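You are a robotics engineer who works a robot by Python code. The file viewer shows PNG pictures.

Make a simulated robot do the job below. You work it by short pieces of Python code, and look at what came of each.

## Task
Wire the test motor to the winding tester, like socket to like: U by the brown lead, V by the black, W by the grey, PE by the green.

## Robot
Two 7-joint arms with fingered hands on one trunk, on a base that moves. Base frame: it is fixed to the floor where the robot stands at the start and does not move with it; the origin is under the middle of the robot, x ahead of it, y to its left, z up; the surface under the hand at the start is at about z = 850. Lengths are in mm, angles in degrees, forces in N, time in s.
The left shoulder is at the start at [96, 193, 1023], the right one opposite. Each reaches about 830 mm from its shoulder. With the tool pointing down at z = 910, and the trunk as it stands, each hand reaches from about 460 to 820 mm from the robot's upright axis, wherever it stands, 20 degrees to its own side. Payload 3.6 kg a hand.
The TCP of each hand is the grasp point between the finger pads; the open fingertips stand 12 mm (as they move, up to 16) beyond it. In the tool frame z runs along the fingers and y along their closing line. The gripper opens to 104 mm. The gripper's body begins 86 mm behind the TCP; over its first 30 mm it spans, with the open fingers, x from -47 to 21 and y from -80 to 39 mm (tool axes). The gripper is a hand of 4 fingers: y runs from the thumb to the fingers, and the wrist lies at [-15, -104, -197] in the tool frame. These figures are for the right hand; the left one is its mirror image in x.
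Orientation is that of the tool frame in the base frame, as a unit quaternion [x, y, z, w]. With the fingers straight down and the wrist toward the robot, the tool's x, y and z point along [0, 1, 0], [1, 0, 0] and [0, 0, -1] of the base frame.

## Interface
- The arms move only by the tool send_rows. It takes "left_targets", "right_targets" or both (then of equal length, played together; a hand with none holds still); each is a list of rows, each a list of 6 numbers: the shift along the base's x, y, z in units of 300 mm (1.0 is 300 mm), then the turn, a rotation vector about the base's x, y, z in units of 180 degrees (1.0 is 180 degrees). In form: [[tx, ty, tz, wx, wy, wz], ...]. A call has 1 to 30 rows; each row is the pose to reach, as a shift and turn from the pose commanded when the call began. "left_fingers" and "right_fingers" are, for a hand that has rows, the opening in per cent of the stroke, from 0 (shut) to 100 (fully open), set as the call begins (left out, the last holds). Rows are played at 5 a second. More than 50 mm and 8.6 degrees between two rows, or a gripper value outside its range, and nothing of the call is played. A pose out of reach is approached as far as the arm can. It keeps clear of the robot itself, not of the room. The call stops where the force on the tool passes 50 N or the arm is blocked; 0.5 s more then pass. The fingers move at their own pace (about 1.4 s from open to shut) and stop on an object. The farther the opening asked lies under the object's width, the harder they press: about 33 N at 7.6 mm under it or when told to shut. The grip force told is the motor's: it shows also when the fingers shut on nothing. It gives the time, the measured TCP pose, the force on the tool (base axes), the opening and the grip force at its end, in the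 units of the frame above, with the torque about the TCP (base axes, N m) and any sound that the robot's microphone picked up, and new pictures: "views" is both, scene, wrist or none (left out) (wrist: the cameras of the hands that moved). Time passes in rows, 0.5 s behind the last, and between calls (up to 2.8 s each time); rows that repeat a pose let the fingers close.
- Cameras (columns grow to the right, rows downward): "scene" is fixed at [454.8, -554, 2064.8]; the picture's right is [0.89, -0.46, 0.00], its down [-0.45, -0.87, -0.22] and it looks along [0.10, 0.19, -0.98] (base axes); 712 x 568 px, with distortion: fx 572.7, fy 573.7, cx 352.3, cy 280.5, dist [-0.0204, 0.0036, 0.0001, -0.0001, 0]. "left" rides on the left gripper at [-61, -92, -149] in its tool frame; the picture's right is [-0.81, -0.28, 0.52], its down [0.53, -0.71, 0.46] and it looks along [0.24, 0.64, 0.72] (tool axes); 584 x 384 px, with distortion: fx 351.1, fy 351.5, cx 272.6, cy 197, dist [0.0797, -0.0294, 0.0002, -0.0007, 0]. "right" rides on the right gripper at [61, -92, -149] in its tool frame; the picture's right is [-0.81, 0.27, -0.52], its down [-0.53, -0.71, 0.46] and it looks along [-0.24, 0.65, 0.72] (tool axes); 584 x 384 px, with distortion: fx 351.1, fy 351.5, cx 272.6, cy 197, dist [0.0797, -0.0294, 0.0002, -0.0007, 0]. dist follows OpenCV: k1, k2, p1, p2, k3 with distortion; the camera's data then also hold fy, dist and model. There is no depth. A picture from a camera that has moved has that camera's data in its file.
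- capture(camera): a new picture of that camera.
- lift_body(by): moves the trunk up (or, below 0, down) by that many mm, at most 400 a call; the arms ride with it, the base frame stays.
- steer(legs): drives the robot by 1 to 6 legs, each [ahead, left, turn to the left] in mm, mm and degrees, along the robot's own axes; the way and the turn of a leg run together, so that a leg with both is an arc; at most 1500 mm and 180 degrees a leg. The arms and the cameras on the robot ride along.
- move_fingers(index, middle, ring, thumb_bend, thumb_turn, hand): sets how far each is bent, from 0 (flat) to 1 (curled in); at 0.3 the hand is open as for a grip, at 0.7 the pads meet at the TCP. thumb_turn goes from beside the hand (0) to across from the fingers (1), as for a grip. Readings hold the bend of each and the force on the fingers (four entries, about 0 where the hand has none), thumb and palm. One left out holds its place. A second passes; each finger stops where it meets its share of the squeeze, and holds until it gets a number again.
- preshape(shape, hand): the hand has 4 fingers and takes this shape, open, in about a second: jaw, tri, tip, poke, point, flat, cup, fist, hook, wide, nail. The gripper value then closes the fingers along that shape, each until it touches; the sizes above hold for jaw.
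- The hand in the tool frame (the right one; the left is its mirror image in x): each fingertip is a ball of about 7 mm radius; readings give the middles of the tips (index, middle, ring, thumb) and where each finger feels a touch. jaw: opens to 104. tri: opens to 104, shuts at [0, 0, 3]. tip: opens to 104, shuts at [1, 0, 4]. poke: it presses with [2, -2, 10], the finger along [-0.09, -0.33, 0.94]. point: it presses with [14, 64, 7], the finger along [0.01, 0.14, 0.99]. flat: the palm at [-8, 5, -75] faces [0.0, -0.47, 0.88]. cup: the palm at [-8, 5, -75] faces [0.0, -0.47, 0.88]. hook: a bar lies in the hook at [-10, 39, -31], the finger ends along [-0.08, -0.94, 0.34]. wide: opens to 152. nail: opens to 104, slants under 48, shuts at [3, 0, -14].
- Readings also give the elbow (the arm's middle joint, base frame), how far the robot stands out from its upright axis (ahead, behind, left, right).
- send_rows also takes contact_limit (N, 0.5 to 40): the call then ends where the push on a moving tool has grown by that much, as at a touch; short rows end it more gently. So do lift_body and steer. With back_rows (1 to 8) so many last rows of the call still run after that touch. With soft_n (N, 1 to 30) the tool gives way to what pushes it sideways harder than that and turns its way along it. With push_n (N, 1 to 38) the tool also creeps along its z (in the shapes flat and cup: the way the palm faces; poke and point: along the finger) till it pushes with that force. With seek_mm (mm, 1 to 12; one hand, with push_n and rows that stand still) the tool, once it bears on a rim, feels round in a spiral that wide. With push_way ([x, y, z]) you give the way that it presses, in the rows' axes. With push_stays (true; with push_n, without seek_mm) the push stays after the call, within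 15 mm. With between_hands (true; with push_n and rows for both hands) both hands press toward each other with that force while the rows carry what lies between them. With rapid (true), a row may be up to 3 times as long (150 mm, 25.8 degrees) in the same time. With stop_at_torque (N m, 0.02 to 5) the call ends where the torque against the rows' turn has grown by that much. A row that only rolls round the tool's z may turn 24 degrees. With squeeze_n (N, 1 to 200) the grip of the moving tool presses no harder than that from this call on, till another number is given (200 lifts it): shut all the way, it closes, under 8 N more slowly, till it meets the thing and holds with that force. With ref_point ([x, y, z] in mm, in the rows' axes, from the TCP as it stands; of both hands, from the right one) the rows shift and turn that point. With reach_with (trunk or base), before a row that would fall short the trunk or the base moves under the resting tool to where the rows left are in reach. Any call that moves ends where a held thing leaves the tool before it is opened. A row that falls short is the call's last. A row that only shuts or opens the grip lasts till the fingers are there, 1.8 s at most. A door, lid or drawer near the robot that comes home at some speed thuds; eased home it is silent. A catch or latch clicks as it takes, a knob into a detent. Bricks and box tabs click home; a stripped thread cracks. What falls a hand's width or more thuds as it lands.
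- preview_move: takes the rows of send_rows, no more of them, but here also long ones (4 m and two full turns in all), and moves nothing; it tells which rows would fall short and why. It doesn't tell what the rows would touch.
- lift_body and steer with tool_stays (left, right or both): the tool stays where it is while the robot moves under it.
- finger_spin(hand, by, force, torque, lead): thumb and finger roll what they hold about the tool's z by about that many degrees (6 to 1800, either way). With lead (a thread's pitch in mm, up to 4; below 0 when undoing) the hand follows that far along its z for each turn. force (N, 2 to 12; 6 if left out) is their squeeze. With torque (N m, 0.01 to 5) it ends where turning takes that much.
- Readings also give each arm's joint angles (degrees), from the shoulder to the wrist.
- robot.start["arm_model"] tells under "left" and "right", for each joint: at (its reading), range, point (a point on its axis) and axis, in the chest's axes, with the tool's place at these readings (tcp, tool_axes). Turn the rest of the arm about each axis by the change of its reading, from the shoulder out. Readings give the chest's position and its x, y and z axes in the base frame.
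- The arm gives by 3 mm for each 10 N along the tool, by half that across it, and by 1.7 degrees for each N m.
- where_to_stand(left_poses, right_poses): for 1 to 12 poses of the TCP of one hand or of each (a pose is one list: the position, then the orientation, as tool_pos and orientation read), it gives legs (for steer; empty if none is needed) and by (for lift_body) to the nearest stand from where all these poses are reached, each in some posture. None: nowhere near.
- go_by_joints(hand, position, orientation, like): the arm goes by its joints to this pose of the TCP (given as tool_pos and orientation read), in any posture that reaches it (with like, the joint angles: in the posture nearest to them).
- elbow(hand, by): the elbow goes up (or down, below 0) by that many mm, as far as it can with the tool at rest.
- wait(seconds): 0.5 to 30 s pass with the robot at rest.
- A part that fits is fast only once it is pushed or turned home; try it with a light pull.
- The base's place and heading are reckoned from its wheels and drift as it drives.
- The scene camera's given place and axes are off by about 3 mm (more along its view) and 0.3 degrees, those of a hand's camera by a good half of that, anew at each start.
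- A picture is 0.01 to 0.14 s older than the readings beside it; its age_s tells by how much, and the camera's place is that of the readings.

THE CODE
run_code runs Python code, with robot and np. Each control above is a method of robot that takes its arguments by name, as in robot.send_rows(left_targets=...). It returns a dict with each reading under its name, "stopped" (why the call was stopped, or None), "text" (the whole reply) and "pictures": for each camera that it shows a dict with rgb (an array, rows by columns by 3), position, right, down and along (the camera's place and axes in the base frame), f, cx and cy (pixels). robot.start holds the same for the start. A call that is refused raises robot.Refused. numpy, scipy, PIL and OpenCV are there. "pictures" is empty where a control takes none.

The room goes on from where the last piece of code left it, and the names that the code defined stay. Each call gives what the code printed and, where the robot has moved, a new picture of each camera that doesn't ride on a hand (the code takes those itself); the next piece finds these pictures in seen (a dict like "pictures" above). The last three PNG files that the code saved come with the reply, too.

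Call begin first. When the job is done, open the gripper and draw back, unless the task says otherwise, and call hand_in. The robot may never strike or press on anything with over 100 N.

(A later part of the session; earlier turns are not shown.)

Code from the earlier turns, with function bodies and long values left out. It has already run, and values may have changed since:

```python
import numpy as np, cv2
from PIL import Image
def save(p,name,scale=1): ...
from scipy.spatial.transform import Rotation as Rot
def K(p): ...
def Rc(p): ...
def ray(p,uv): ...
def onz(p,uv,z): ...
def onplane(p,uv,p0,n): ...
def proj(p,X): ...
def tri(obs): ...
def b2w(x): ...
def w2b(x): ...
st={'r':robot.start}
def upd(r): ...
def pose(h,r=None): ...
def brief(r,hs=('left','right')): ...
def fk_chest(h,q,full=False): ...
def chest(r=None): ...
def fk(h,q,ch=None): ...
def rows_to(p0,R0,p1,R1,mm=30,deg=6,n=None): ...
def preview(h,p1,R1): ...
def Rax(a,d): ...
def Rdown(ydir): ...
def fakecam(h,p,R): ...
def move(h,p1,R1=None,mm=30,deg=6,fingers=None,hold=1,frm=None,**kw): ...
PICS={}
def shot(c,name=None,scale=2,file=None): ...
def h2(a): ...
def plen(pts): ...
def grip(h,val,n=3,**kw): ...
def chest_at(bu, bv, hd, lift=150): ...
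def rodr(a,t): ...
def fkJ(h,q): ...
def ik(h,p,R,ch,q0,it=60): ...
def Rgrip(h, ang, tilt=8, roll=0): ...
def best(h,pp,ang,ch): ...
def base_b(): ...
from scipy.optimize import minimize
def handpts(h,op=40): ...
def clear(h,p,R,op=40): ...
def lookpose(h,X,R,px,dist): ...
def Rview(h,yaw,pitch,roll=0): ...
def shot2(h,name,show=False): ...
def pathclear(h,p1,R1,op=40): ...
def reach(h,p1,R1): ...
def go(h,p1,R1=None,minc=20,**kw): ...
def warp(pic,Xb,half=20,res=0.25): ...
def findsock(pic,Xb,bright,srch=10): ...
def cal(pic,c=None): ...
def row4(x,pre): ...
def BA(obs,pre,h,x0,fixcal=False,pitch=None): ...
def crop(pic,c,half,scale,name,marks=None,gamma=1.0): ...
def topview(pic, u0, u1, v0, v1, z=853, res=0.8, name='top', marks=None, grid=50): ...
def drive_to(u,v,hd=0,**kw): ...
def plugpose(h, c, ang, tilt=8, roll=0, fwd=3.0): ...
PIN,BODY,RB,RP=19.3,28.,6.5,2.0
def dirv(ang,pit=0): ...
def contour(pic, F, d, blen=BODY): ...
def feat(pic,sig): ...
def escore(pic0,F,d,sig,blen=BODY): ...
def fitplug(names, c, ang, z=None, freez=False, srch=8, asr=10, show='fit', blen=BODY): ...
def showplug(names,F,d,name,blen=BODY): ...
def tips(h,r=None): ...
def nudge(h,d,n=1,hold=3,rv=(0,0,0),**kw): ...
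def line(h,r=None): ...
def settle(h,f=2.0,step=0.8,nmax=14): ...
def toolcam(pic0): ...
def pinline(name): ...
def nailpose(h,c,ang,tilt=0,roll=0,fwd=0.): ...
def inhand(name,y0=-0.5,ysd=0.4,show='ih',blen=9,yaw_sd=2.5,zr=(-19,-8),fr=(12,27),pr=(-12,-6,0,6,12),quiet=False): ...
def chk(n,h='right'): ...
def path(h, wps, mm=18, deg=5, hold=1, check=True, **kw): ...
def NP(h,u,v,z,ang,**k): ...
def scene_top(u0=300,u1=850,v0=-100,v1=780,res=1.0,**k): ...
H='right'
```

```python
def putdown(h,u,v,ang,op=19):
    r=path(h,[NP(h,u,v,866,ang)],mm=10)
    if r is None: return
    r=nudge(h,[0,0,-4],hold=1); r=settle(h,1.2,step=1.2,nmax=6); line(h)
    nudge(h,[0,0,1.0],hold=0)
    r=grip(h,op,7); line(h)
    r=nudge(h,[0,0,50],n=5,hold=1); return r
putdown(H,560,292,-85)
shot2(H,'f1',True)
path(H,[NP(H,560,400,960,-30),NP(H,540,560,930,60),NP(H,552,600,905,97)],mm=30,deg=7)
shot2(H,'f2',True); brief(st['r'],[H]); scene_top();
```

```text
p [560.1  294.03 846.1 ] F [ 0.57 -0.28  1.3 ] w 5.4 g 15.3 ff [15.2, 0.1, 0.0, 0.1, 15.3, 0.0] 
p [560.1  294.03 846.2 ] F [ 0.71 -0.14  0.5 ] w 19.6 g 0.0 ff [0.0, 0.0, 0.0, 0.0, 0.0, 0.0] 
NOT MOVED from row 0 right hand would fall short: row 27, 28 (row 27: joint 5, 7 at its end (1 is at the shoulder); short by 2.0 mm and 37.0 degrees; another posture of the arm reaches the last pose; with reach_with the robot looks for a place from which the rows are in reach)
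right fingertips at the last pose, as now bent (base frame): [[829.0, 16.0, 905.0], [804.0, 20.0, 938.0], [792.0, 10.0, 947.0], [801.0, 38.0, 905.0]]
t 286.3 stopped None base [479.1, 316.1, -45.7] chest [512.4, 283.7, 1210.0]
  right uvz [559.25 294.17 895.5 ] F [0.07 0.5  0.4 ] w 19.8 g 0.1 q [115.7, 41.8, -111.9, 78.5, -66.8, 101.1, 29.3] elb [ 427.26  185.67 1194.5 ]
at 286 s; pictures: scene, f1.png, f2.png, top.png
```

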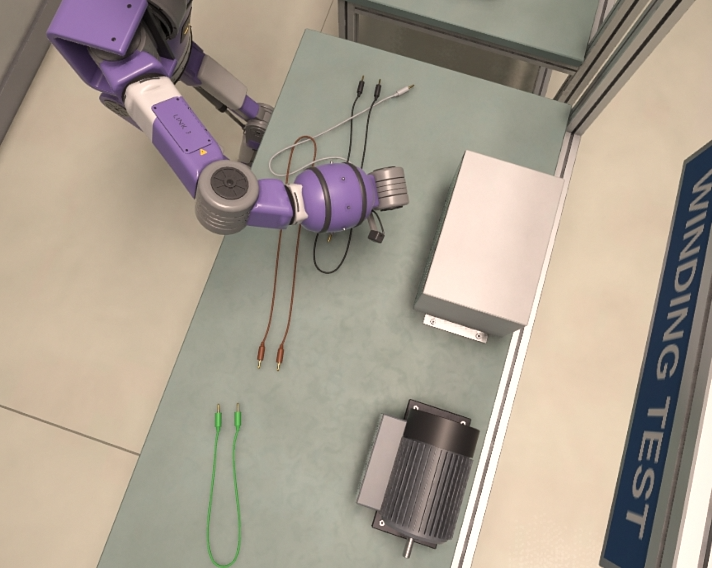

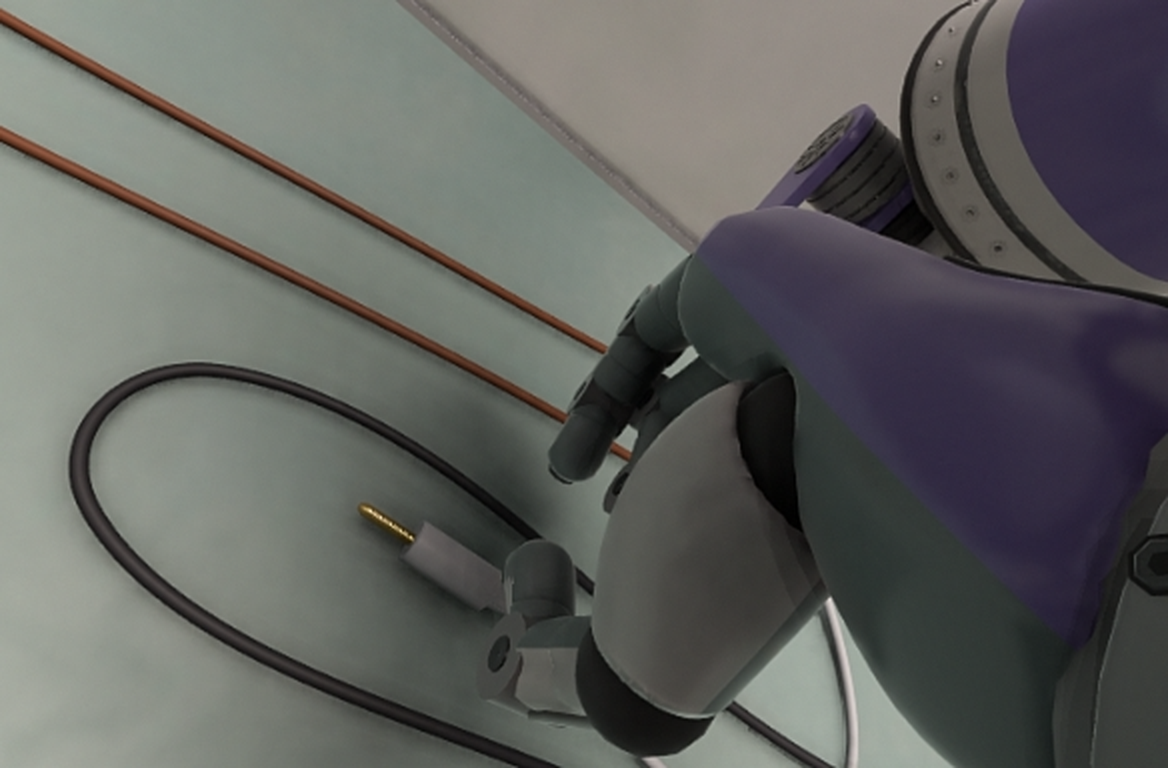

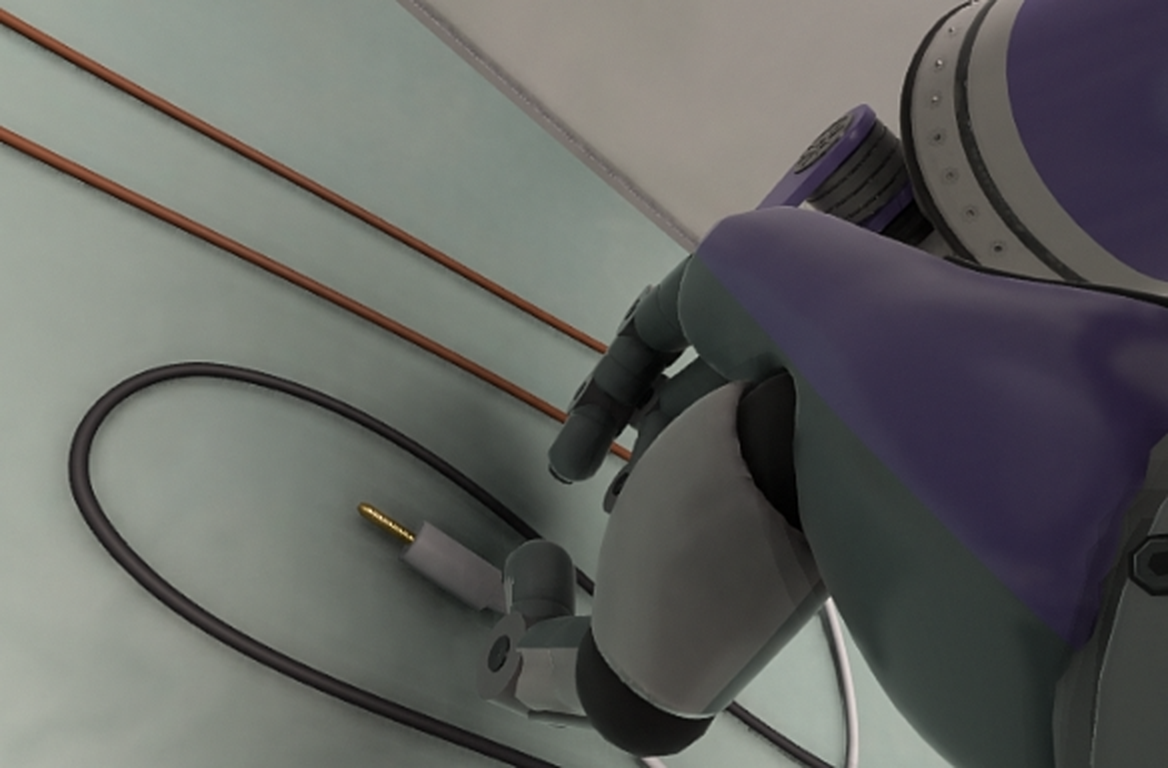

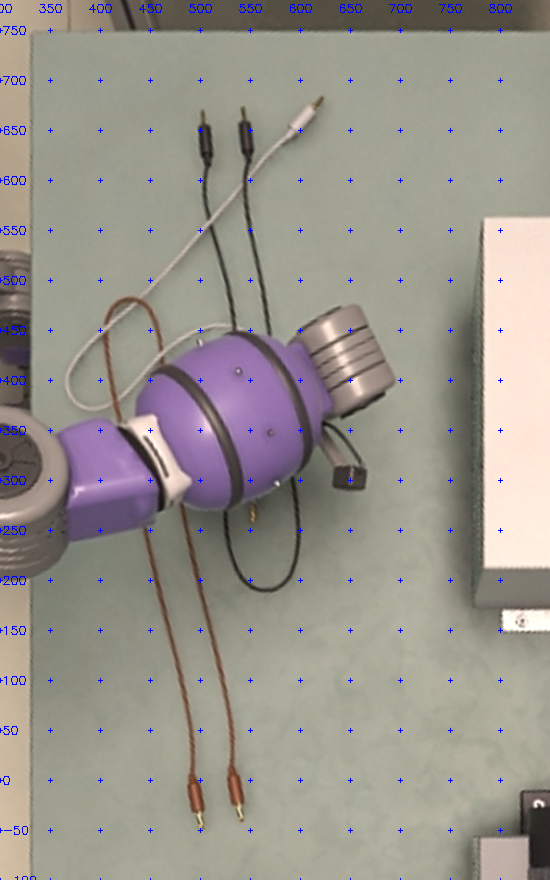

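```python
path(H,[NP(H,560,400,960,-30),NP(H,550,590,940,65)],mm=30,deg=7); brief(st['r'],[H])
r=upd(robot.elbow(hand=H,by=50)); brief(r,[H])
path(H,[NP(H,556,595,905,97)],mm=30,deg=7)
shot2(H,'f2',True); brief(st['r'],[H]); scene_top(v0=150);
```

```text
t 291.2 stopped None base [479.1, 316.1, -45.7] chest [513.3, 283.1, 1208.4]
  right uvz [548.34 587.96 925.  ] F [ 0.21 -0.07 -0.1 ] w 19.8 g 0.0 q [130.6, 4.8, -118.5, 114.2, -114.1, 85.9, -41.8] elb [ 482.5   369.87 1268.4 ]
t 292.2 stopped None base [479.1, 316.1, -45.7] chest [510.2, 283.6, 1213.0]
  right uvz [549.35 586.41 926.2 ] F [ 0.07 -0.21 -0.7 ] w 19.8 g 0.1 q [139.2, -1.6, -127.8, 113.6, -108.2, 73.8, -37.3] elb [ 466.09  403.53 1316.8 ]
t 294.3 stopped None base [479.1, 316.1, -45.7] chest [511.7, 284.5, 1208.6]
  right uvz [555.44 593.18 892.4 ] F [-0.35 -0.07 -0.3 ] w 19.8 g 0.1 q [126.2, 13.6, -123.2, 118.5, -135.2, 68.5, -65.2] elb [ 478.33  321.82 1245.6 ]
at 294 s; pictures: scene, f2.png, top.png
```

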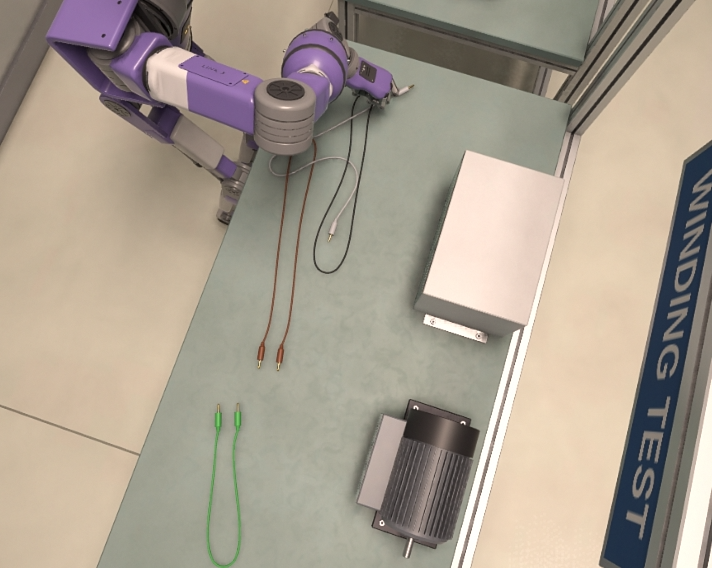

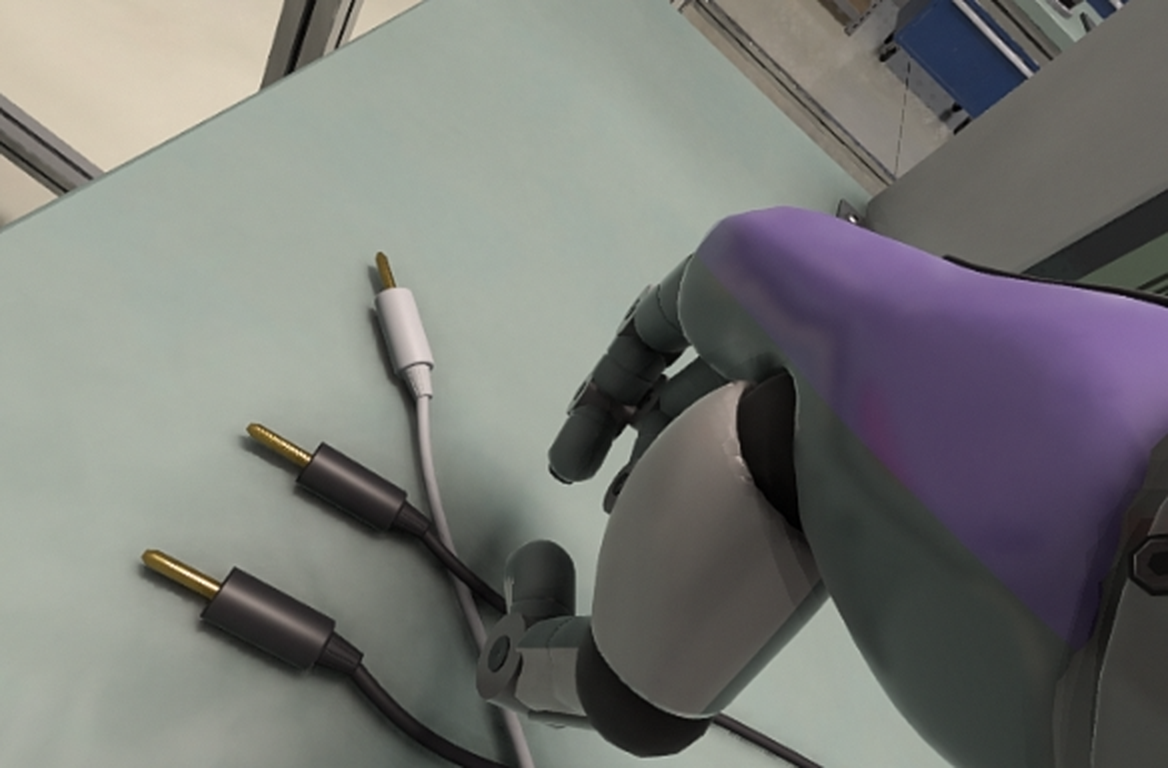

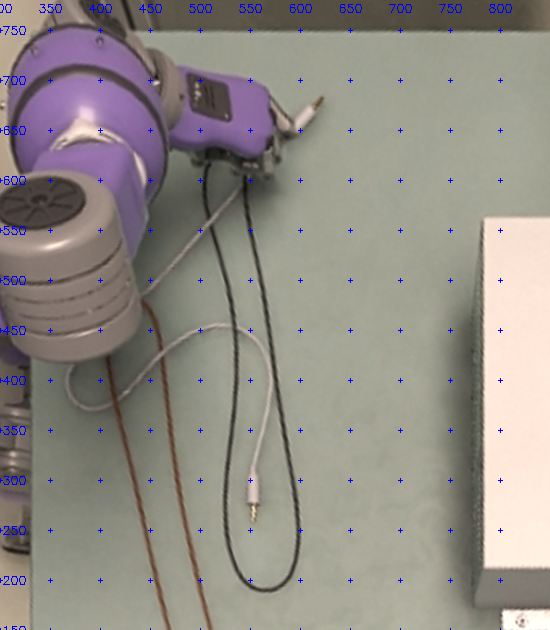

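```python
k2=fitplug(['f2'],(549,635),97,show='fit'); k1=fitplug(['f2'],(510,630),97,show='fit1')
p,R=nailpose(H,k1[:3],k1[3],fwd=0)
path(H,[(p+[0,0,25],R)]); r=move(H,p+[0,0,4],R,mm=4,contact_limit=3); line(H)
yb=w2b(pose(H)[1][:,1])
r=nudge(H,-yb*28,n=7,hold=1); line(H)
r=nudge(H,yb*3+[0,0,25],n=3,hold=1)
p,R=nailpose(H,k2[:3],k2[3],fwd=0); path(H,[(p+[0,0,30]-dirv(k2[3])*25,R)])
shot2(H,'f3',True)
```

```text
plug [554.15 637.22 857.    95.62] score 3.36
plug [513.48 633.38 857.    95.65] score 3.34
p [513.39 630.58 847.9 ] F [-0.42 -0.85  0.2 ] w 19.2 g 0.0 ff [0.7, 0.1, 0.0, 0.0, 0.0, 0.0] 
p [486.12 627.79 847.2 ] F [-0.64  0.77 -0.1 ] w 19.2 g 0.0 ff [0.1, 0.0, 0.1, 0.1, 0.0, 0.0] 
!! err [ 0.67 -2.53 -2.5 ]
at 302 s; pictures: scene, fit.png, fit1.png, f3.png
```

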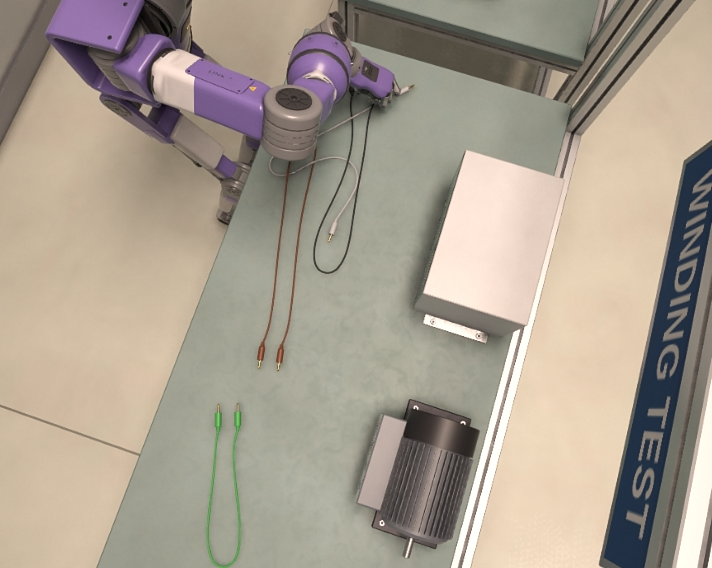

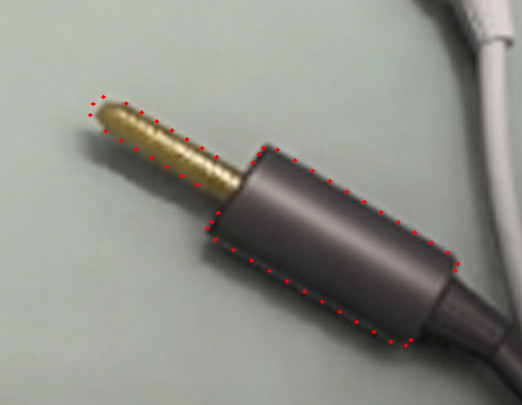

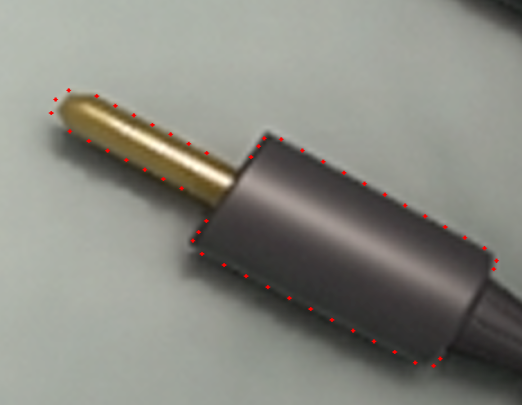

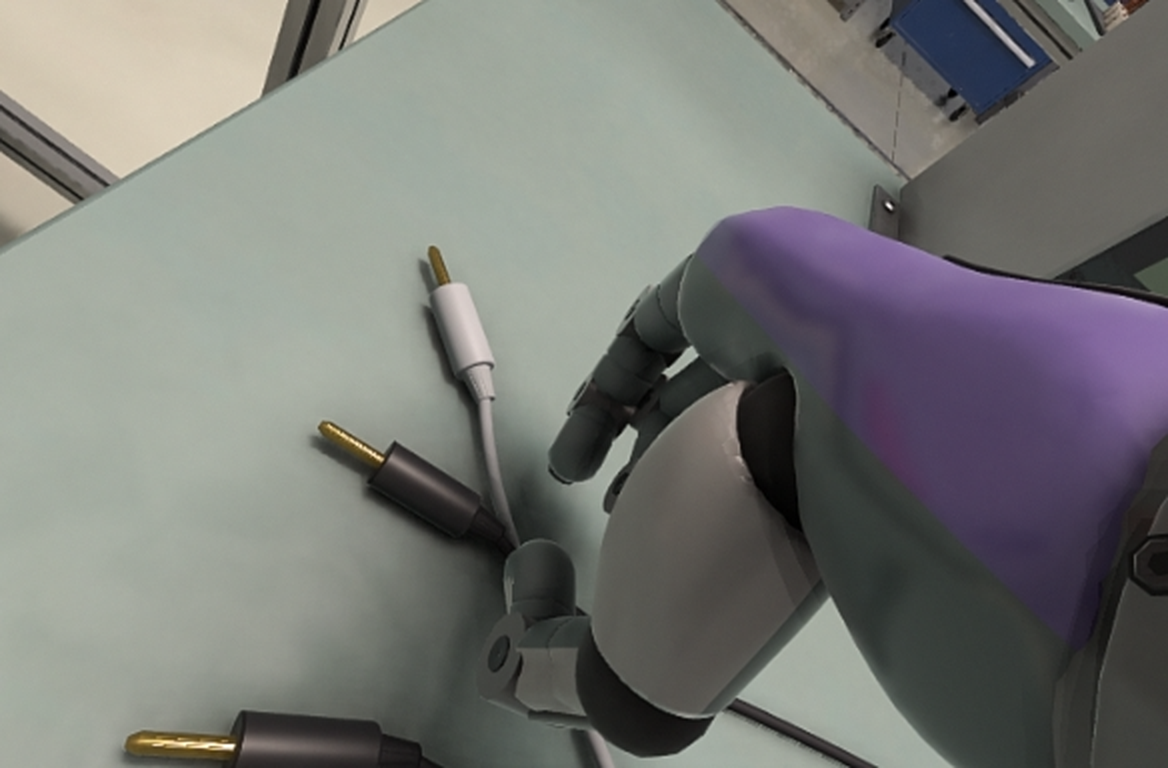

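```python
PIN=18.5
def pick(h,g,fwd=2.,op=19,sq=15,name='pk',lift=16,refit=True):
    p,R=nailpose(h,g[:3],g[3],fwd=fwd)
    r=path(h,[(p+[0,0,13],R)],hold=2,mm=15)
    if r is None: return None
    if refit:
        shot2(h,name+'0'); g=fitplug([name+'0'],g,g[3],srch=2,asr=0,blen=14,show=None)
        p,R=nailpose(h,g[:3],g[3],fwd=fwd)
    r=move(h,p+[0,0,3],R,mm=4,hold=2,contact_limit=4)
    r=settle(h,1.5,step=1.0,nmax=8); line(h); print('   tipz',tips(h)[[0,3],2],r.get(h+'_touch'))
    if tips(h)[[0,3],2].max()>861.5: print('tips too high'); shot2(h,name+'1',True); return None
    shot2(h,name+'1')
    r=grip(h,0,10,squeeze_n=5,push_n=3)
    r=nudge(h,[0,0,lift],n=2,hold=1); line(h)
    if r[h+'_width']<3: print('nothing held'); return None
    r=grip(h,0,6,squeeze_n=sq); line(h); print('   ',r.get(h+'_touch'))
    shot2(h,name+'2'); return g
k2=fitplug(['f3'],(557,637),95,show=None)
k2=pick(H,k2,fwd=-3); save(PICS['pk2'],'pk2.png',2)
```

```text
plug [555.88 637.25 857.    93.93] score 3.36
plug [556.31 636.6  857.    92.47] score 3.08
!! move right stopped None err [3.35 2.33 0.8 ] 0.7
p [558.42 640.16 843.1 ] F [ 1.06 -0.49  0.6 ] w 19.8 g 0.0 ff [1.1, 0.1, 0.0, 0.0, 0.0, 0.1] 
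   tipz [857.83 858.12] [[7.3, 12.8, -7.6], None, None, None]
p [556.68 637.67 858.8 ] F [-0.07  0.21  0.1 ] w 8.8 g 5.4 ff [3.6, 0.1, 0.0, 0.1, 3.6, 0.0] 
p [556.75 637.6  858.6 ] F [-0.15  0.56 -0.4 ] w 8.0 g 15.4 ff [13.0, 0.1, 0.0, 0.0, 12.7, 0.0] 
    [[5.3, 6.4, -13.9], None, None, [4.6, -6.9, -13.2]]
at 314 s; pictures: scene, pk2.png
```

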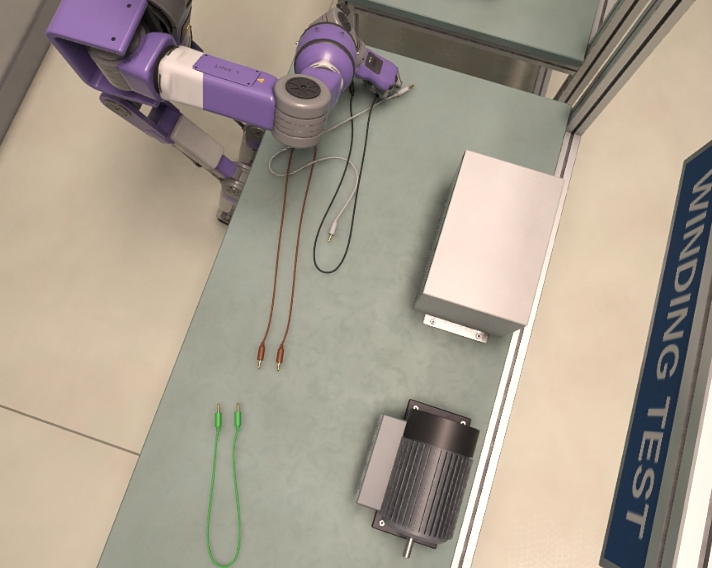

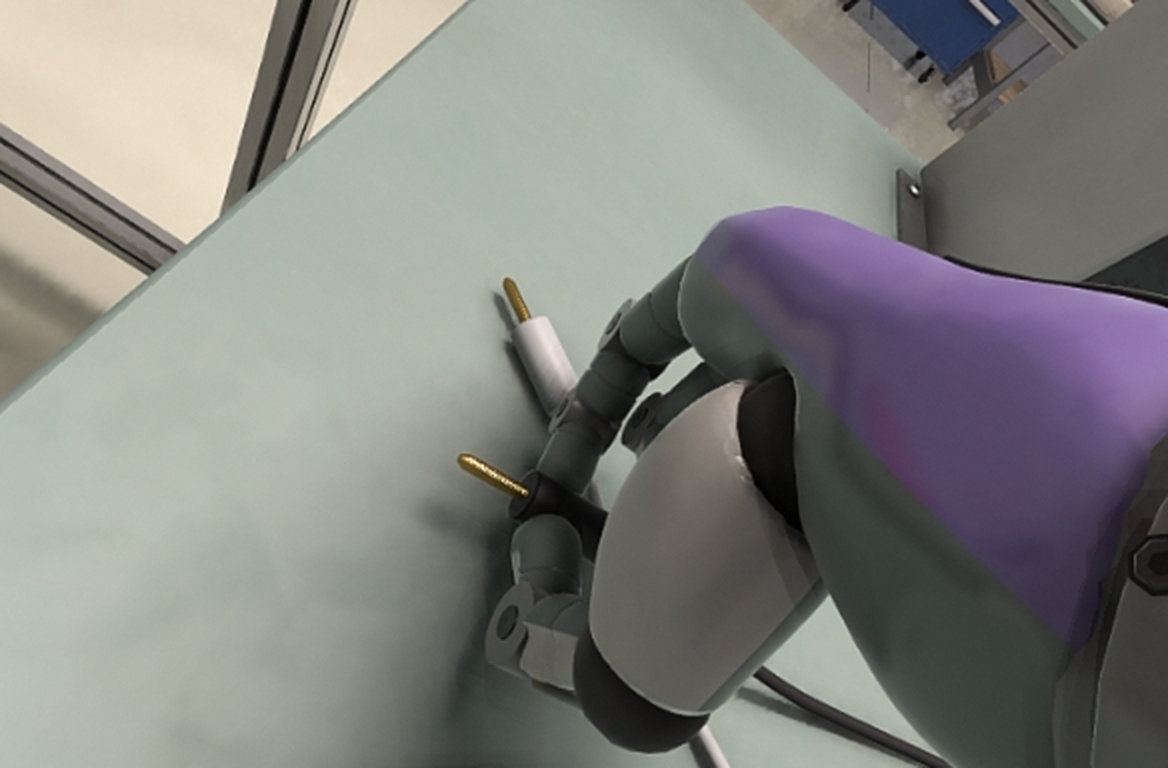

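```python
wps=[NP(H,570,620,915,80),NP(H,635,540,940,30),NP(H,660,400,945,-10),NP(H,660,230,930,-35),NP(H,655,100,890,-50)]
print([clear(H,*w) for w in wps])
r=path(H,wps,mm=22); line(H); brief(st['r'],[H]); scene_top();
```

```text
[(np.float64(41.0), (0, 0)), (np.float64(66.0), (0, 0)), (np.float64(57.8), (12, 1)), (np.float64(36.2), (12, 1)), (np.float64(16.0), (0, 0))]
p [653.34 102.86 876.6 ] F [-0.63 -0.22  0.  ] w 6.7 g 14.2 ff [12.2, 0.0, 0.1, 0.0, 12.2, 0.1] 
t 322.1 stopped None base [479.1, 316.2, -45.7] chest [510.9, 284.1, 1209.7]
  right uvz [653.34 102.86 876.6 ] F [-0.63 -0.22  0.  ] w 6.7 g 14.2 q [107.7, 31.2, -113.8, 28.3, -93.5, 98.5, -42.9] elb [ 449.48  232.26 1154.  ]
at 322 s; pictures: scene, top.png
```

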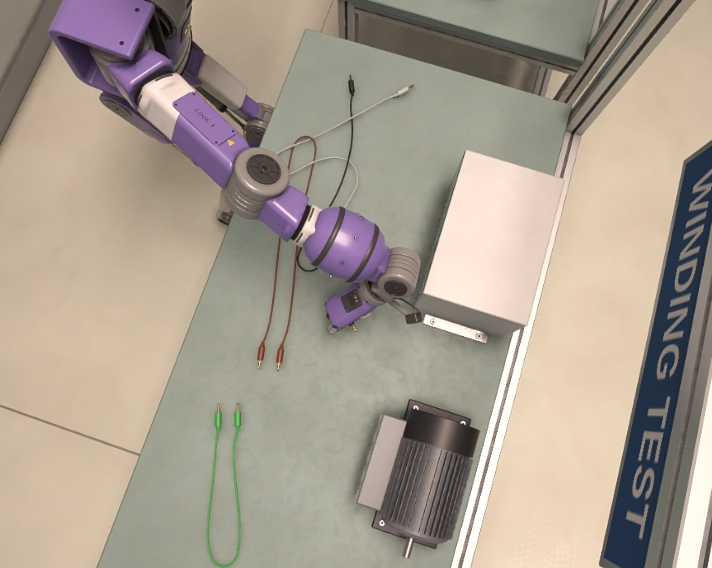

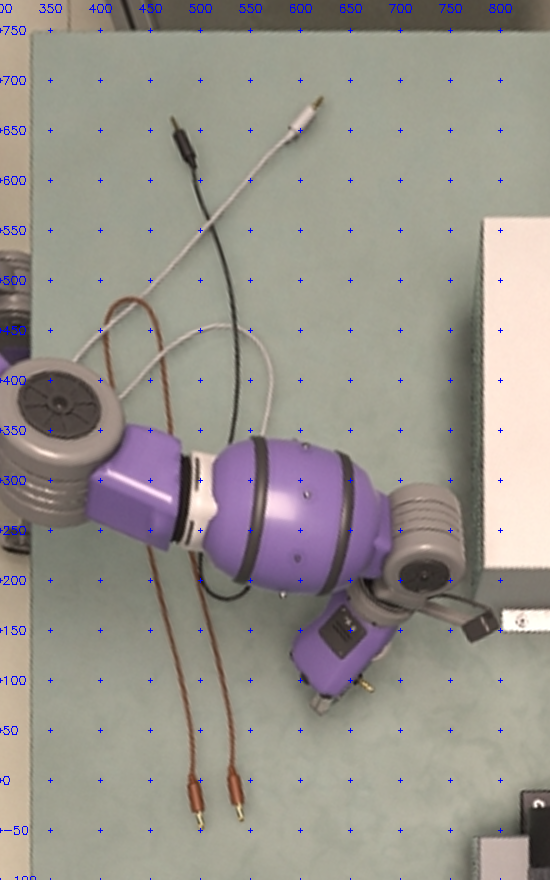

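```python
path(H,[NP(H,648,90,880,-52)])
putdown(H,648,90,-52)
r=path(H,[NP(H,630,150,980,-40),NP(H,600,450,980,10),NP(H,585,620,905,48)],mm=35,deg=7)
shot2(H,'f4',True); brief(st['r'],[H]); scene_top();
```

```text
p [645.52  91.62 843.8 ] F [0.7  0.57 1.3 ] w 6.7 g 15.2 ff [14.5, 0.0, 0.0, 0.1, 14.4, 0.1] 
p [647.08  91.49 844.2 ] F [0.56 1.14 0.3 ] w 20.6 g 0.2 ff [0.1, 0.0, 0.0, 0.1, 0.0, 0.1] 
t 339.2 stopped None base [479.1, 316.1, -45.7] chest [511.2, 283.1, 1212.9]
  right uvz [582.31 617.53 892.9 ] F [-0.21 -0.64  0.2 ] w 20.7 g 0.0 q [119.3, -3.3, -115.7, 92.3, -111.0, 92.3, -38.6] elb [ 484.87  414.51 1213.3 ]
at 339 s; pictures: scene, f4.png, top.png
```

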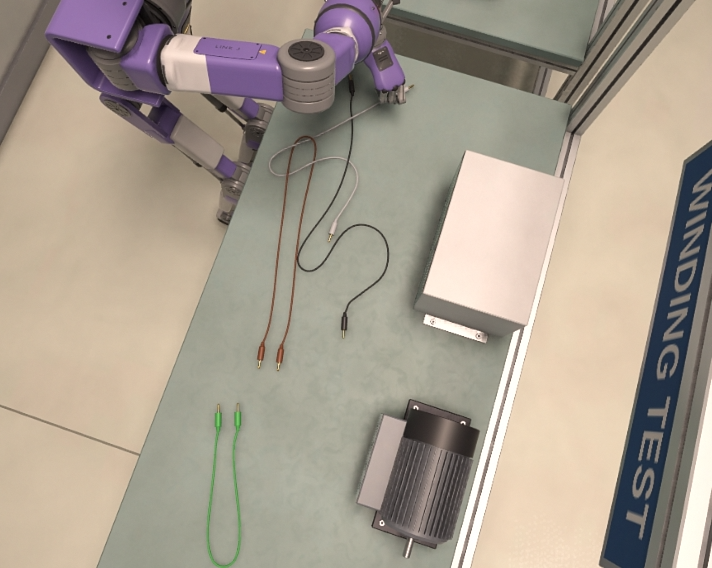

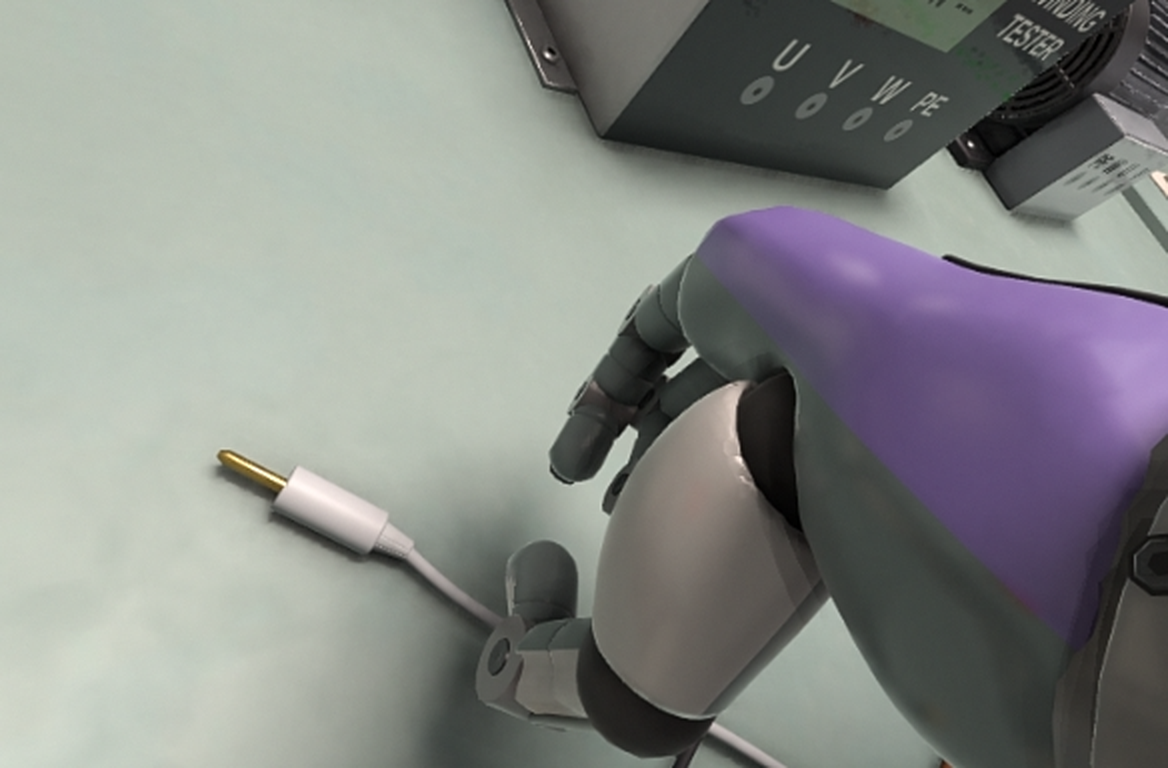

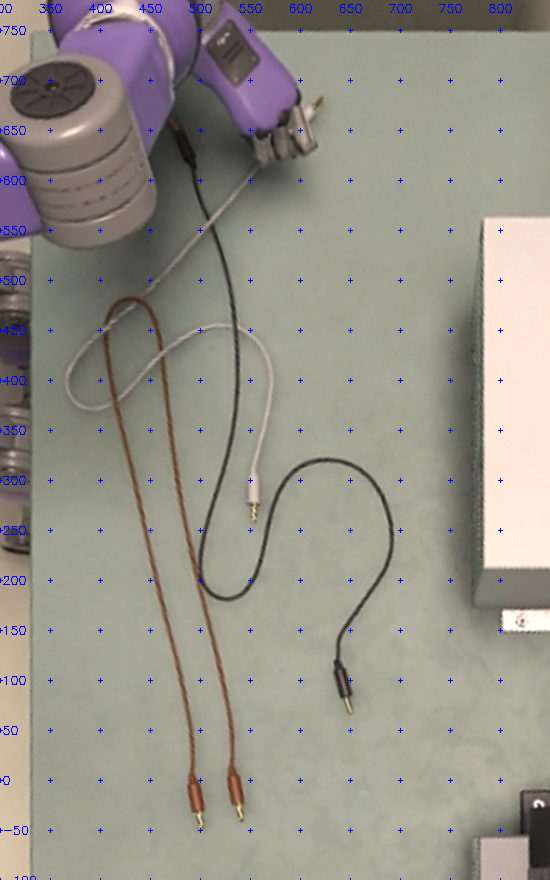

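```python
def exact(h,p,R,tol=1.0,n=3):
    for i in range(n):
        if np.linalg.norm(pose(h)[0]-p)<tol: break
        move(h,p,R,mm=5,hold=3)
def pick(h,g,fwd=2.,op=19,sq=15,name='pk',lift=16,refit=True):
    p,R=nailpose(h,g[:3],g[3],fwd=fwd)
    r=path(h,[(p+[0,0,13],R)],hold=3,mm=15)
    if r is None: return None
    if refit:
        shot2(h,name+'0'); g=fitplug([name+'0'],g,g[3],srch=2,asr=0,blen=14,show=None)
        p,R=nailpose(h,g[:3],g[3],fwd=fwd)
    move(h,p+[0,0,12],R,mm=4,hold=2); exact(h,p+[0,0,12],R)
    r=move(h,p+[0,0,3],R,mm=4,hold=2,contact_limit=4)
    r=settle(h,1.5,step=1.0,nmax=8); line(h); print('   tipz',tips(h)[[0,3],2],r.get(h+'_touch'),'off',R.T@(pose(h)[0]-p))
    if tips(h)[[0,3],2].max()>861.5: print('tips too high'); shot2(h,name+'1',True); return None
    shot2(h,name+'1')
    r=grip(h,0,10,squeeze_n=5,push_n=3)
    r=nudge(h,[0,0,lift],n=2,hold=1); line(h)
    if r[h+'_width']<3: print('nothing held'); return None
    r=grip(h,0,6,squeeze_n=sq); line(h); print('   ',r.get(h+'_touch'))
    shot2(h,name+'2'); return g
g1=fitplug(['f4'],(610,657),50,show=None)
g1=pick(H,g1,fwd=3)
if g1 is not None:
    inhand('pk2')
    r=path(H,[NP(H,590,660,905,52),NP(H,500,700,910,75),NP(H,415,695,885,95)]); line(H); brief(st['r'],[H]); shot2(H,'f5',True)
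```

```text
plug [609.13 653.4  857.    49.2 ] score 3.54
plug [608.42 652.62 857.    49.36] score 3.52
p [604.95 648.13 843.5 ] F [ 0.15 -0.71  2.  ] w 20.7 g 0.0 ff [2.2, 0.1, 0.0, 0.0, 0.2, 0.1] 
   tipz [857.91 858.29] [[6.0, 13.9, -7.4], None, None, None] off [-0.26  0.29  0.5 ]
p [604.46 647.78 856.  ] F [ 0.08 -0.49  0.  ] w 9.8 g 5.1 ff [3.4, 0.1, 0.1, 0.0, 3.3, 0.1] 
p [604.39 647.42 855.7 ] F [-0.85 -0.29 -0.1 ] w 6.5 g 14.9 ff [13.2, 0.0, 0.0, 0.1, 12.8, 0.0] 
    [[3.4, 5.3, -13.5], None, None, [2.6, -7.6, -13.3]]
pk2 front,y,z,yaw,pitch [ 17.35  -0.6  -11.87   0.29   0.38] tip [ 38.55  -0.42 -11.63] sc 3.76 px [244.65 237.42 211.7  217.43] ang 31.2
p [415.97 692.8  873.3 ] F [-0.28 -0.14 -0.3 ] w 6.8 g 15.3 ff [11.5, 0.1, 0.0, 0.1, 11.6, 0.1] 
t 357.5 stopped None base [479.1, 316.1, -45.7] chest [511.9, 283.1, 1211.6]
  right uvz [415.97 692.8  873.3 ] F [-0.28 -0.14 -0.3 ] w 6.8 g 15.3 q [89.9, -2.9, -101.7, 119.4, -150.8, 110.1, -68.2] elb [ 452.14  413.16 1059.8 ]
at 358 s; pictures: scene, ih.png, f5.png
```

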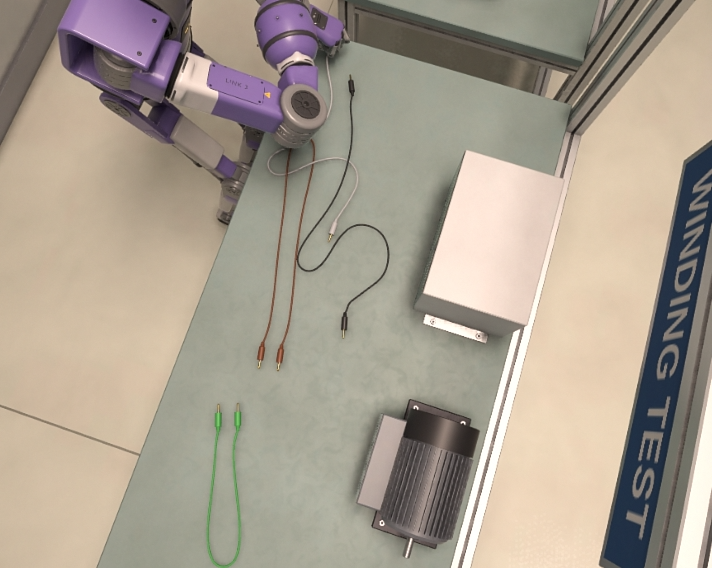

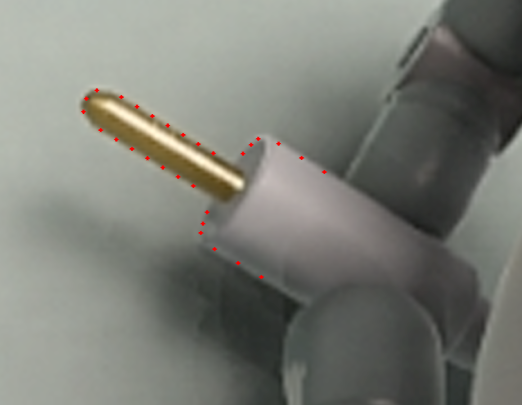

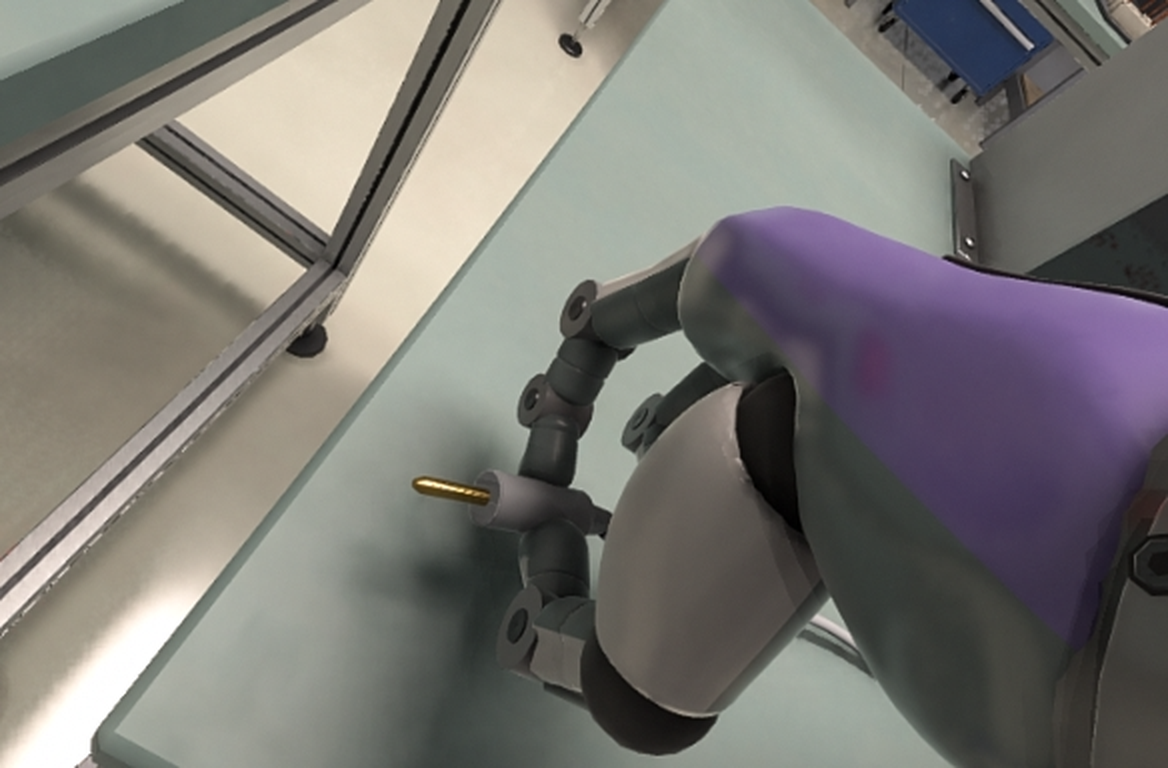

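```python
r=st['r']; print(r['right_fingertips'],r['right_bend'],r.get('right_touch'),r['right_ft_torque'])
robot.wait(seconds=3); shot2(H,'f6'); r=st['r']; print(r['right_fingertips'],r['right_bend'],r.get('right_touch'))
a=crop(PICS['pk2'],(285,235),(90,110),3,None)[0]; b=crop(PICS['f5'],(285,235),(90,110),3,None)[0]; c=crop(PICS['f6'],(285,235),(90,110),3,None)[0]
Image.fromarray(np.hstack([a,b,c])).save('cmp.png')
```

```text
[[7.5, 9.3, -14.4], [-7.9, -1.8, -59.2], [-24.3, -4.6, -66.6], [2.0, -12.1, -15.1]] [0.75, 1.0, 1.0, 0.5, 1.0] [[5.8, 5.0, -13.2], None, None, [3.6, -7.1, -13.9]] [-0.01, -0.03, 0.03]
[[7.3, 8.5, -13.9], [-7.9, -1.8, -59.2], [-24.3, -4.6, -66.6], [5.4, -12.1, -14.8]] [0.75, 1.0, 1.0, 0.5, 1.0] [[7.3, 5.0, -13.8], None, None, [6.3, -7.2, -13.9]]
at 362 s; pictures: scene, cmp.png
```

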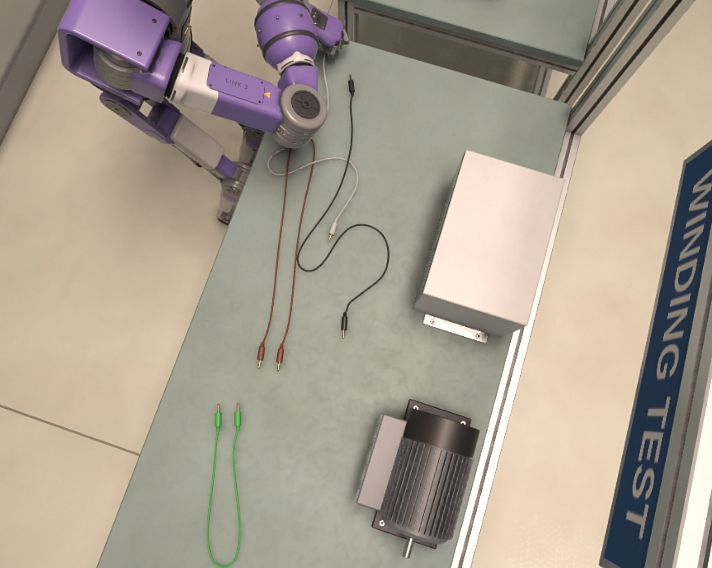

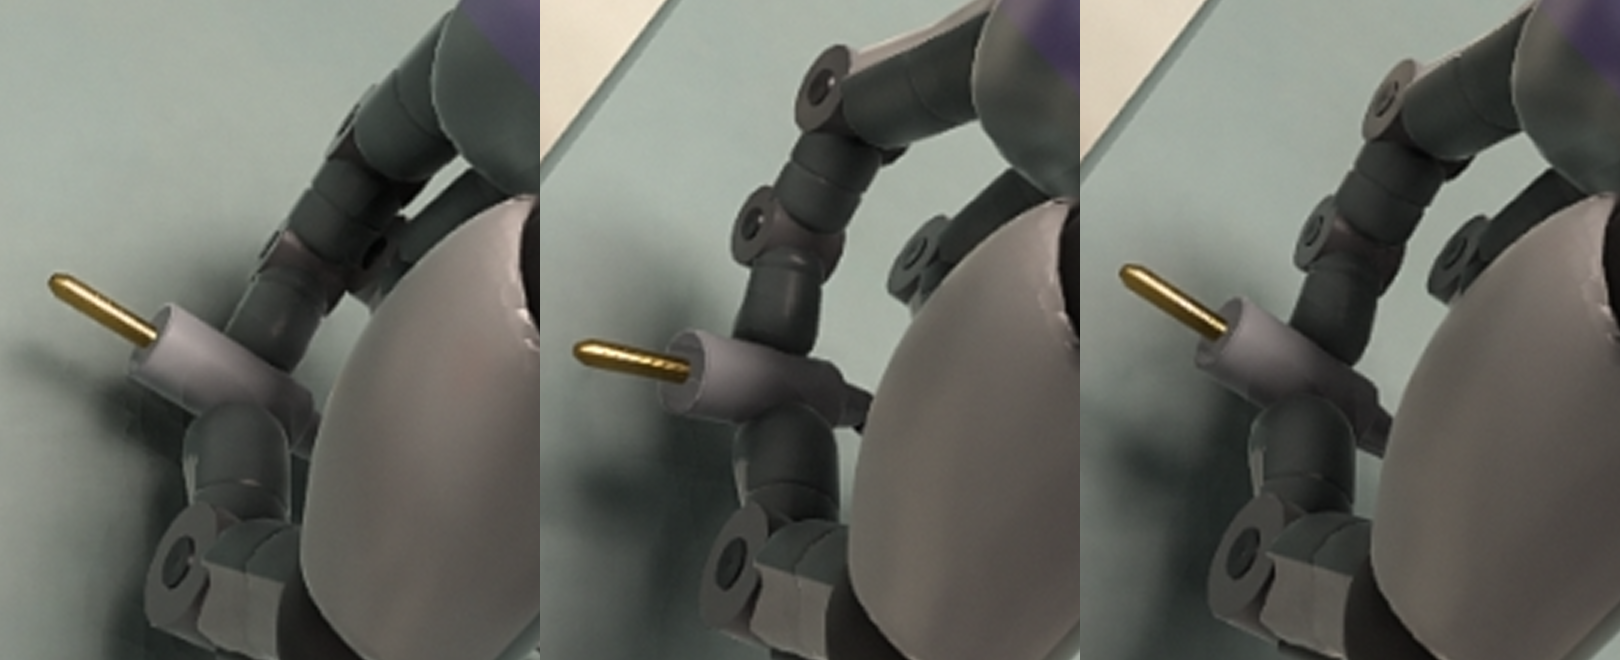

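```python
def pinfit(pic,roi=(170,190,275,275)):
    # quick image line of the gold pin: tip, base, angle
    img=np.asarray(pic['rgb']).astype(np.float32); x0,y0,x1,y1=[int(a) for a in roi]; sub=img[y0:y1,x0:x1]
    lab=cv2.cvtColor(sub/255,cv2.COLOR_RGB2Lab); w=np.clip(lab[...,2]-np.median(lab[...,2])-7,0,12)
    n,l=cv2.connectedComponents((w>0).astype(np.uint8))
    if n<2: return None
    k=1+np.argmax([w[l==i].sum() for i in range(1,n)]); w=w*(l==k)
    yy,xx=np.nonzero(w); ww=w[yy,xx]; P=np.c_[xx+x0,yy+y0]; c=(P*ww[:,None]).sum(0)/ww.sum(); C=np.cov((P-c).T,aweights=ww); e=np.linalg.eigh(C)[1][:,1]; e*=np.sign(e[0])
    s=(P-c)@e; return c+e*s.min(),c+e*s.max(),np.degrees(np.arctan2(e[1],e[0]))
def log(h,n,dt=0.5):
    for i in range(n):
        r=upd(robot.wait(seconds=dt)); f=pinfit(robot.capture(camera=h)['pictures'][h],(170,190,275,275) if h=='right' else (270,190,375,275))
        print(r['clock'],'w',r[h+'_width'],'g',r[h+'_gripper_force'],r[h+'_fingertips'][0],r[h+'_fingertips'][3],f and (f[0].round(1),round(f[2],1)))
nudge(H,[0,0,-18],n=3,hold=0)
log(H,10)
grip(H,0,3,squeeze_n=25); print('25'); log(H,10)
grip(H,0,3,squeeze_n=8); print('8'); log(H,8)
```

```text
363.2 w 6.9 g 15.0 [7.3, 8.5, -13.9] [5.4, -12.1, -14.8] (array([208.3, 214.2]), np.float64(31.3))
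363.7 w 6.9 g 15.0 [7.3, 8.5, -13.9] [5.4, -12.1, -14.8] (array([208., 214.]), np.float64(31.5))
364.2 w 6.9 g 15.1 [7.3, 8.5, -13.9] [5.4, -12.1, -14.8] (array([208., 214.]), np.float64(31.4))
364.8 w 6.9 g 15.1 [7.3, 8.5, -13.9] [5.4, -12.1, -14.8] (array([208., 214.]), np.float64(31.5))
365.3 w 6.9 g 15.4 [7.3, 8.5, -13.9] [5.4, -12.1, -14.8] (array([208., 214.]), np.float64(31.3))
365.8 w 6.9 g 15.0 [7.3, 8.5, -13.9] [5.4, -12.1, -14.8] (array([208.3, 214.2]), np.float64(31.4))
366.3 w 6.9 g 14.7 [7.3, 8.5, -13.9] [5.4, -12.1, -14.8] (array([208., 214.]), np.float64(31.4))
366.8 w 6.9 g 15.0 [7.3, 8.5, -13.9] [5.4, -12.1, -14.8] (array([208. , 214.1]), np.float64(31.3))
367.3 w 6.9 g 14.9 [7.3, 8.5, -13.9] [5.4, -12.1, -14.8] (array([208.3, 214.2]), np.float64(31.4))
367.8 w 6.9 g 14.7 [7.3, 8.5, -13.9] [5.4, -12.1, -14.8] (array([208., 214.]), np.float64(31.4))
25
369.0 w 5.9 g 24.9 [3.8, 8.9, -14.3] [8.6, -12.0, -15.7] (array([218.8, 199.1]), np.float64(46.0))
369.5 w 5.5 g 25.7 [4.2, 10.1, -12.3] [7.4, -11.1, -14.8] (array([217.1, 202.8]), np.float64(43.2))
370.0 w 5.6 g 25.1 [4.0, 8.7, -13.4] [7.4, -11.1, -14.8] (array([217.2, 202.8]), np.float64(43.5))
370.6 w 5.7 g 25.0 [4.0, 8.7, -13.4] [7.4, -11.1, -14.8] (array([217.3, 202.7]), np.float64(43.1))
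371.1 w 5.7 g 25.0 [4.0, 8.7, -13.4] [6.2, -11.3, -14.9] (array([215.3, 206.5]), np.float64(39.9))
371.6 w 5.7 g 25.1 [4.0, 8.7, -13.4] [6.2, -11.3, -14.9] (array([214.9, 206.2]), np.float64(39.8))
372.1 w 5.6 g 25.0 [4.2, 9.0, -12.8] [3.3, -11.3, -15.0] (array([212.1, 213.8]), np.float64(33.9))
372.6 w 5.6 g 24.8 [4.2, 9.0, -12.8] [2.4, -11.4, -15.5] (array([210.7, 217.6]), np.float64(30.7))
373.1 w 5.6 g 25.3 [4.2, 9.0, -12.8] [2.3, -11.1, -15.1] (array([210.2, 219.7]), np.float64(29.1))
373.6 w 5.6 g 25.6 [4.2, 9.0, -12.8] [2.3, -11.1, -15.1] (array([210.1, 220.7]), np.float64(28.4))
8
375.2 w 6.4 g 8.1 [4.3, 9.0, -14.3] [2.0, -13.3, -14.0] (array([208.8, 223.3]), np.float64(28.0))
375.7 w 6.4 g 8.0 [4.3, 9.0, -14.3] [2.0, -13.3, -14.0] (array([208.9, 223.2]), np.float64(27.9))
376.2 w 6.3 g 7.9 [4.3, 9.0, -14.3] [2.0, -13.3, -14.0] (array([209. , 223.1]), np.float64(27.9))
376.7 w 6.3 g 7.4 [4.3, 9.0, -14.3] [2.0, -13.3, -14.0] (array([209. , 223.1]), np.float64(28.0))
377.2 w 6.3 g 8.1 [4.3, 9.0, -14.3] [2.0, -13.3, -14.0] (array([209. , 223.1]), np.float64(28.0))
377.7 w 6.4 g 7.5 [4.3, 9.0, -14.3] [2.6, -12.9, -15.4] (array([209.4, 221.2]), np.float64(29.4))
378.2 w 6.4 g 7.8 [4.3, 9.0, -14.3] [2.6, -12.9, -15.4] (array([209.7, 219.5]), np.float64(30.4))
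378.8 w 6.4 g 8.0 [4.3, 9.0, -14.3] [2.6, -12.9, -15.4] (array([209.7, 219.5]), np.float64(30.4))
at 379 s; pictures: scene
```

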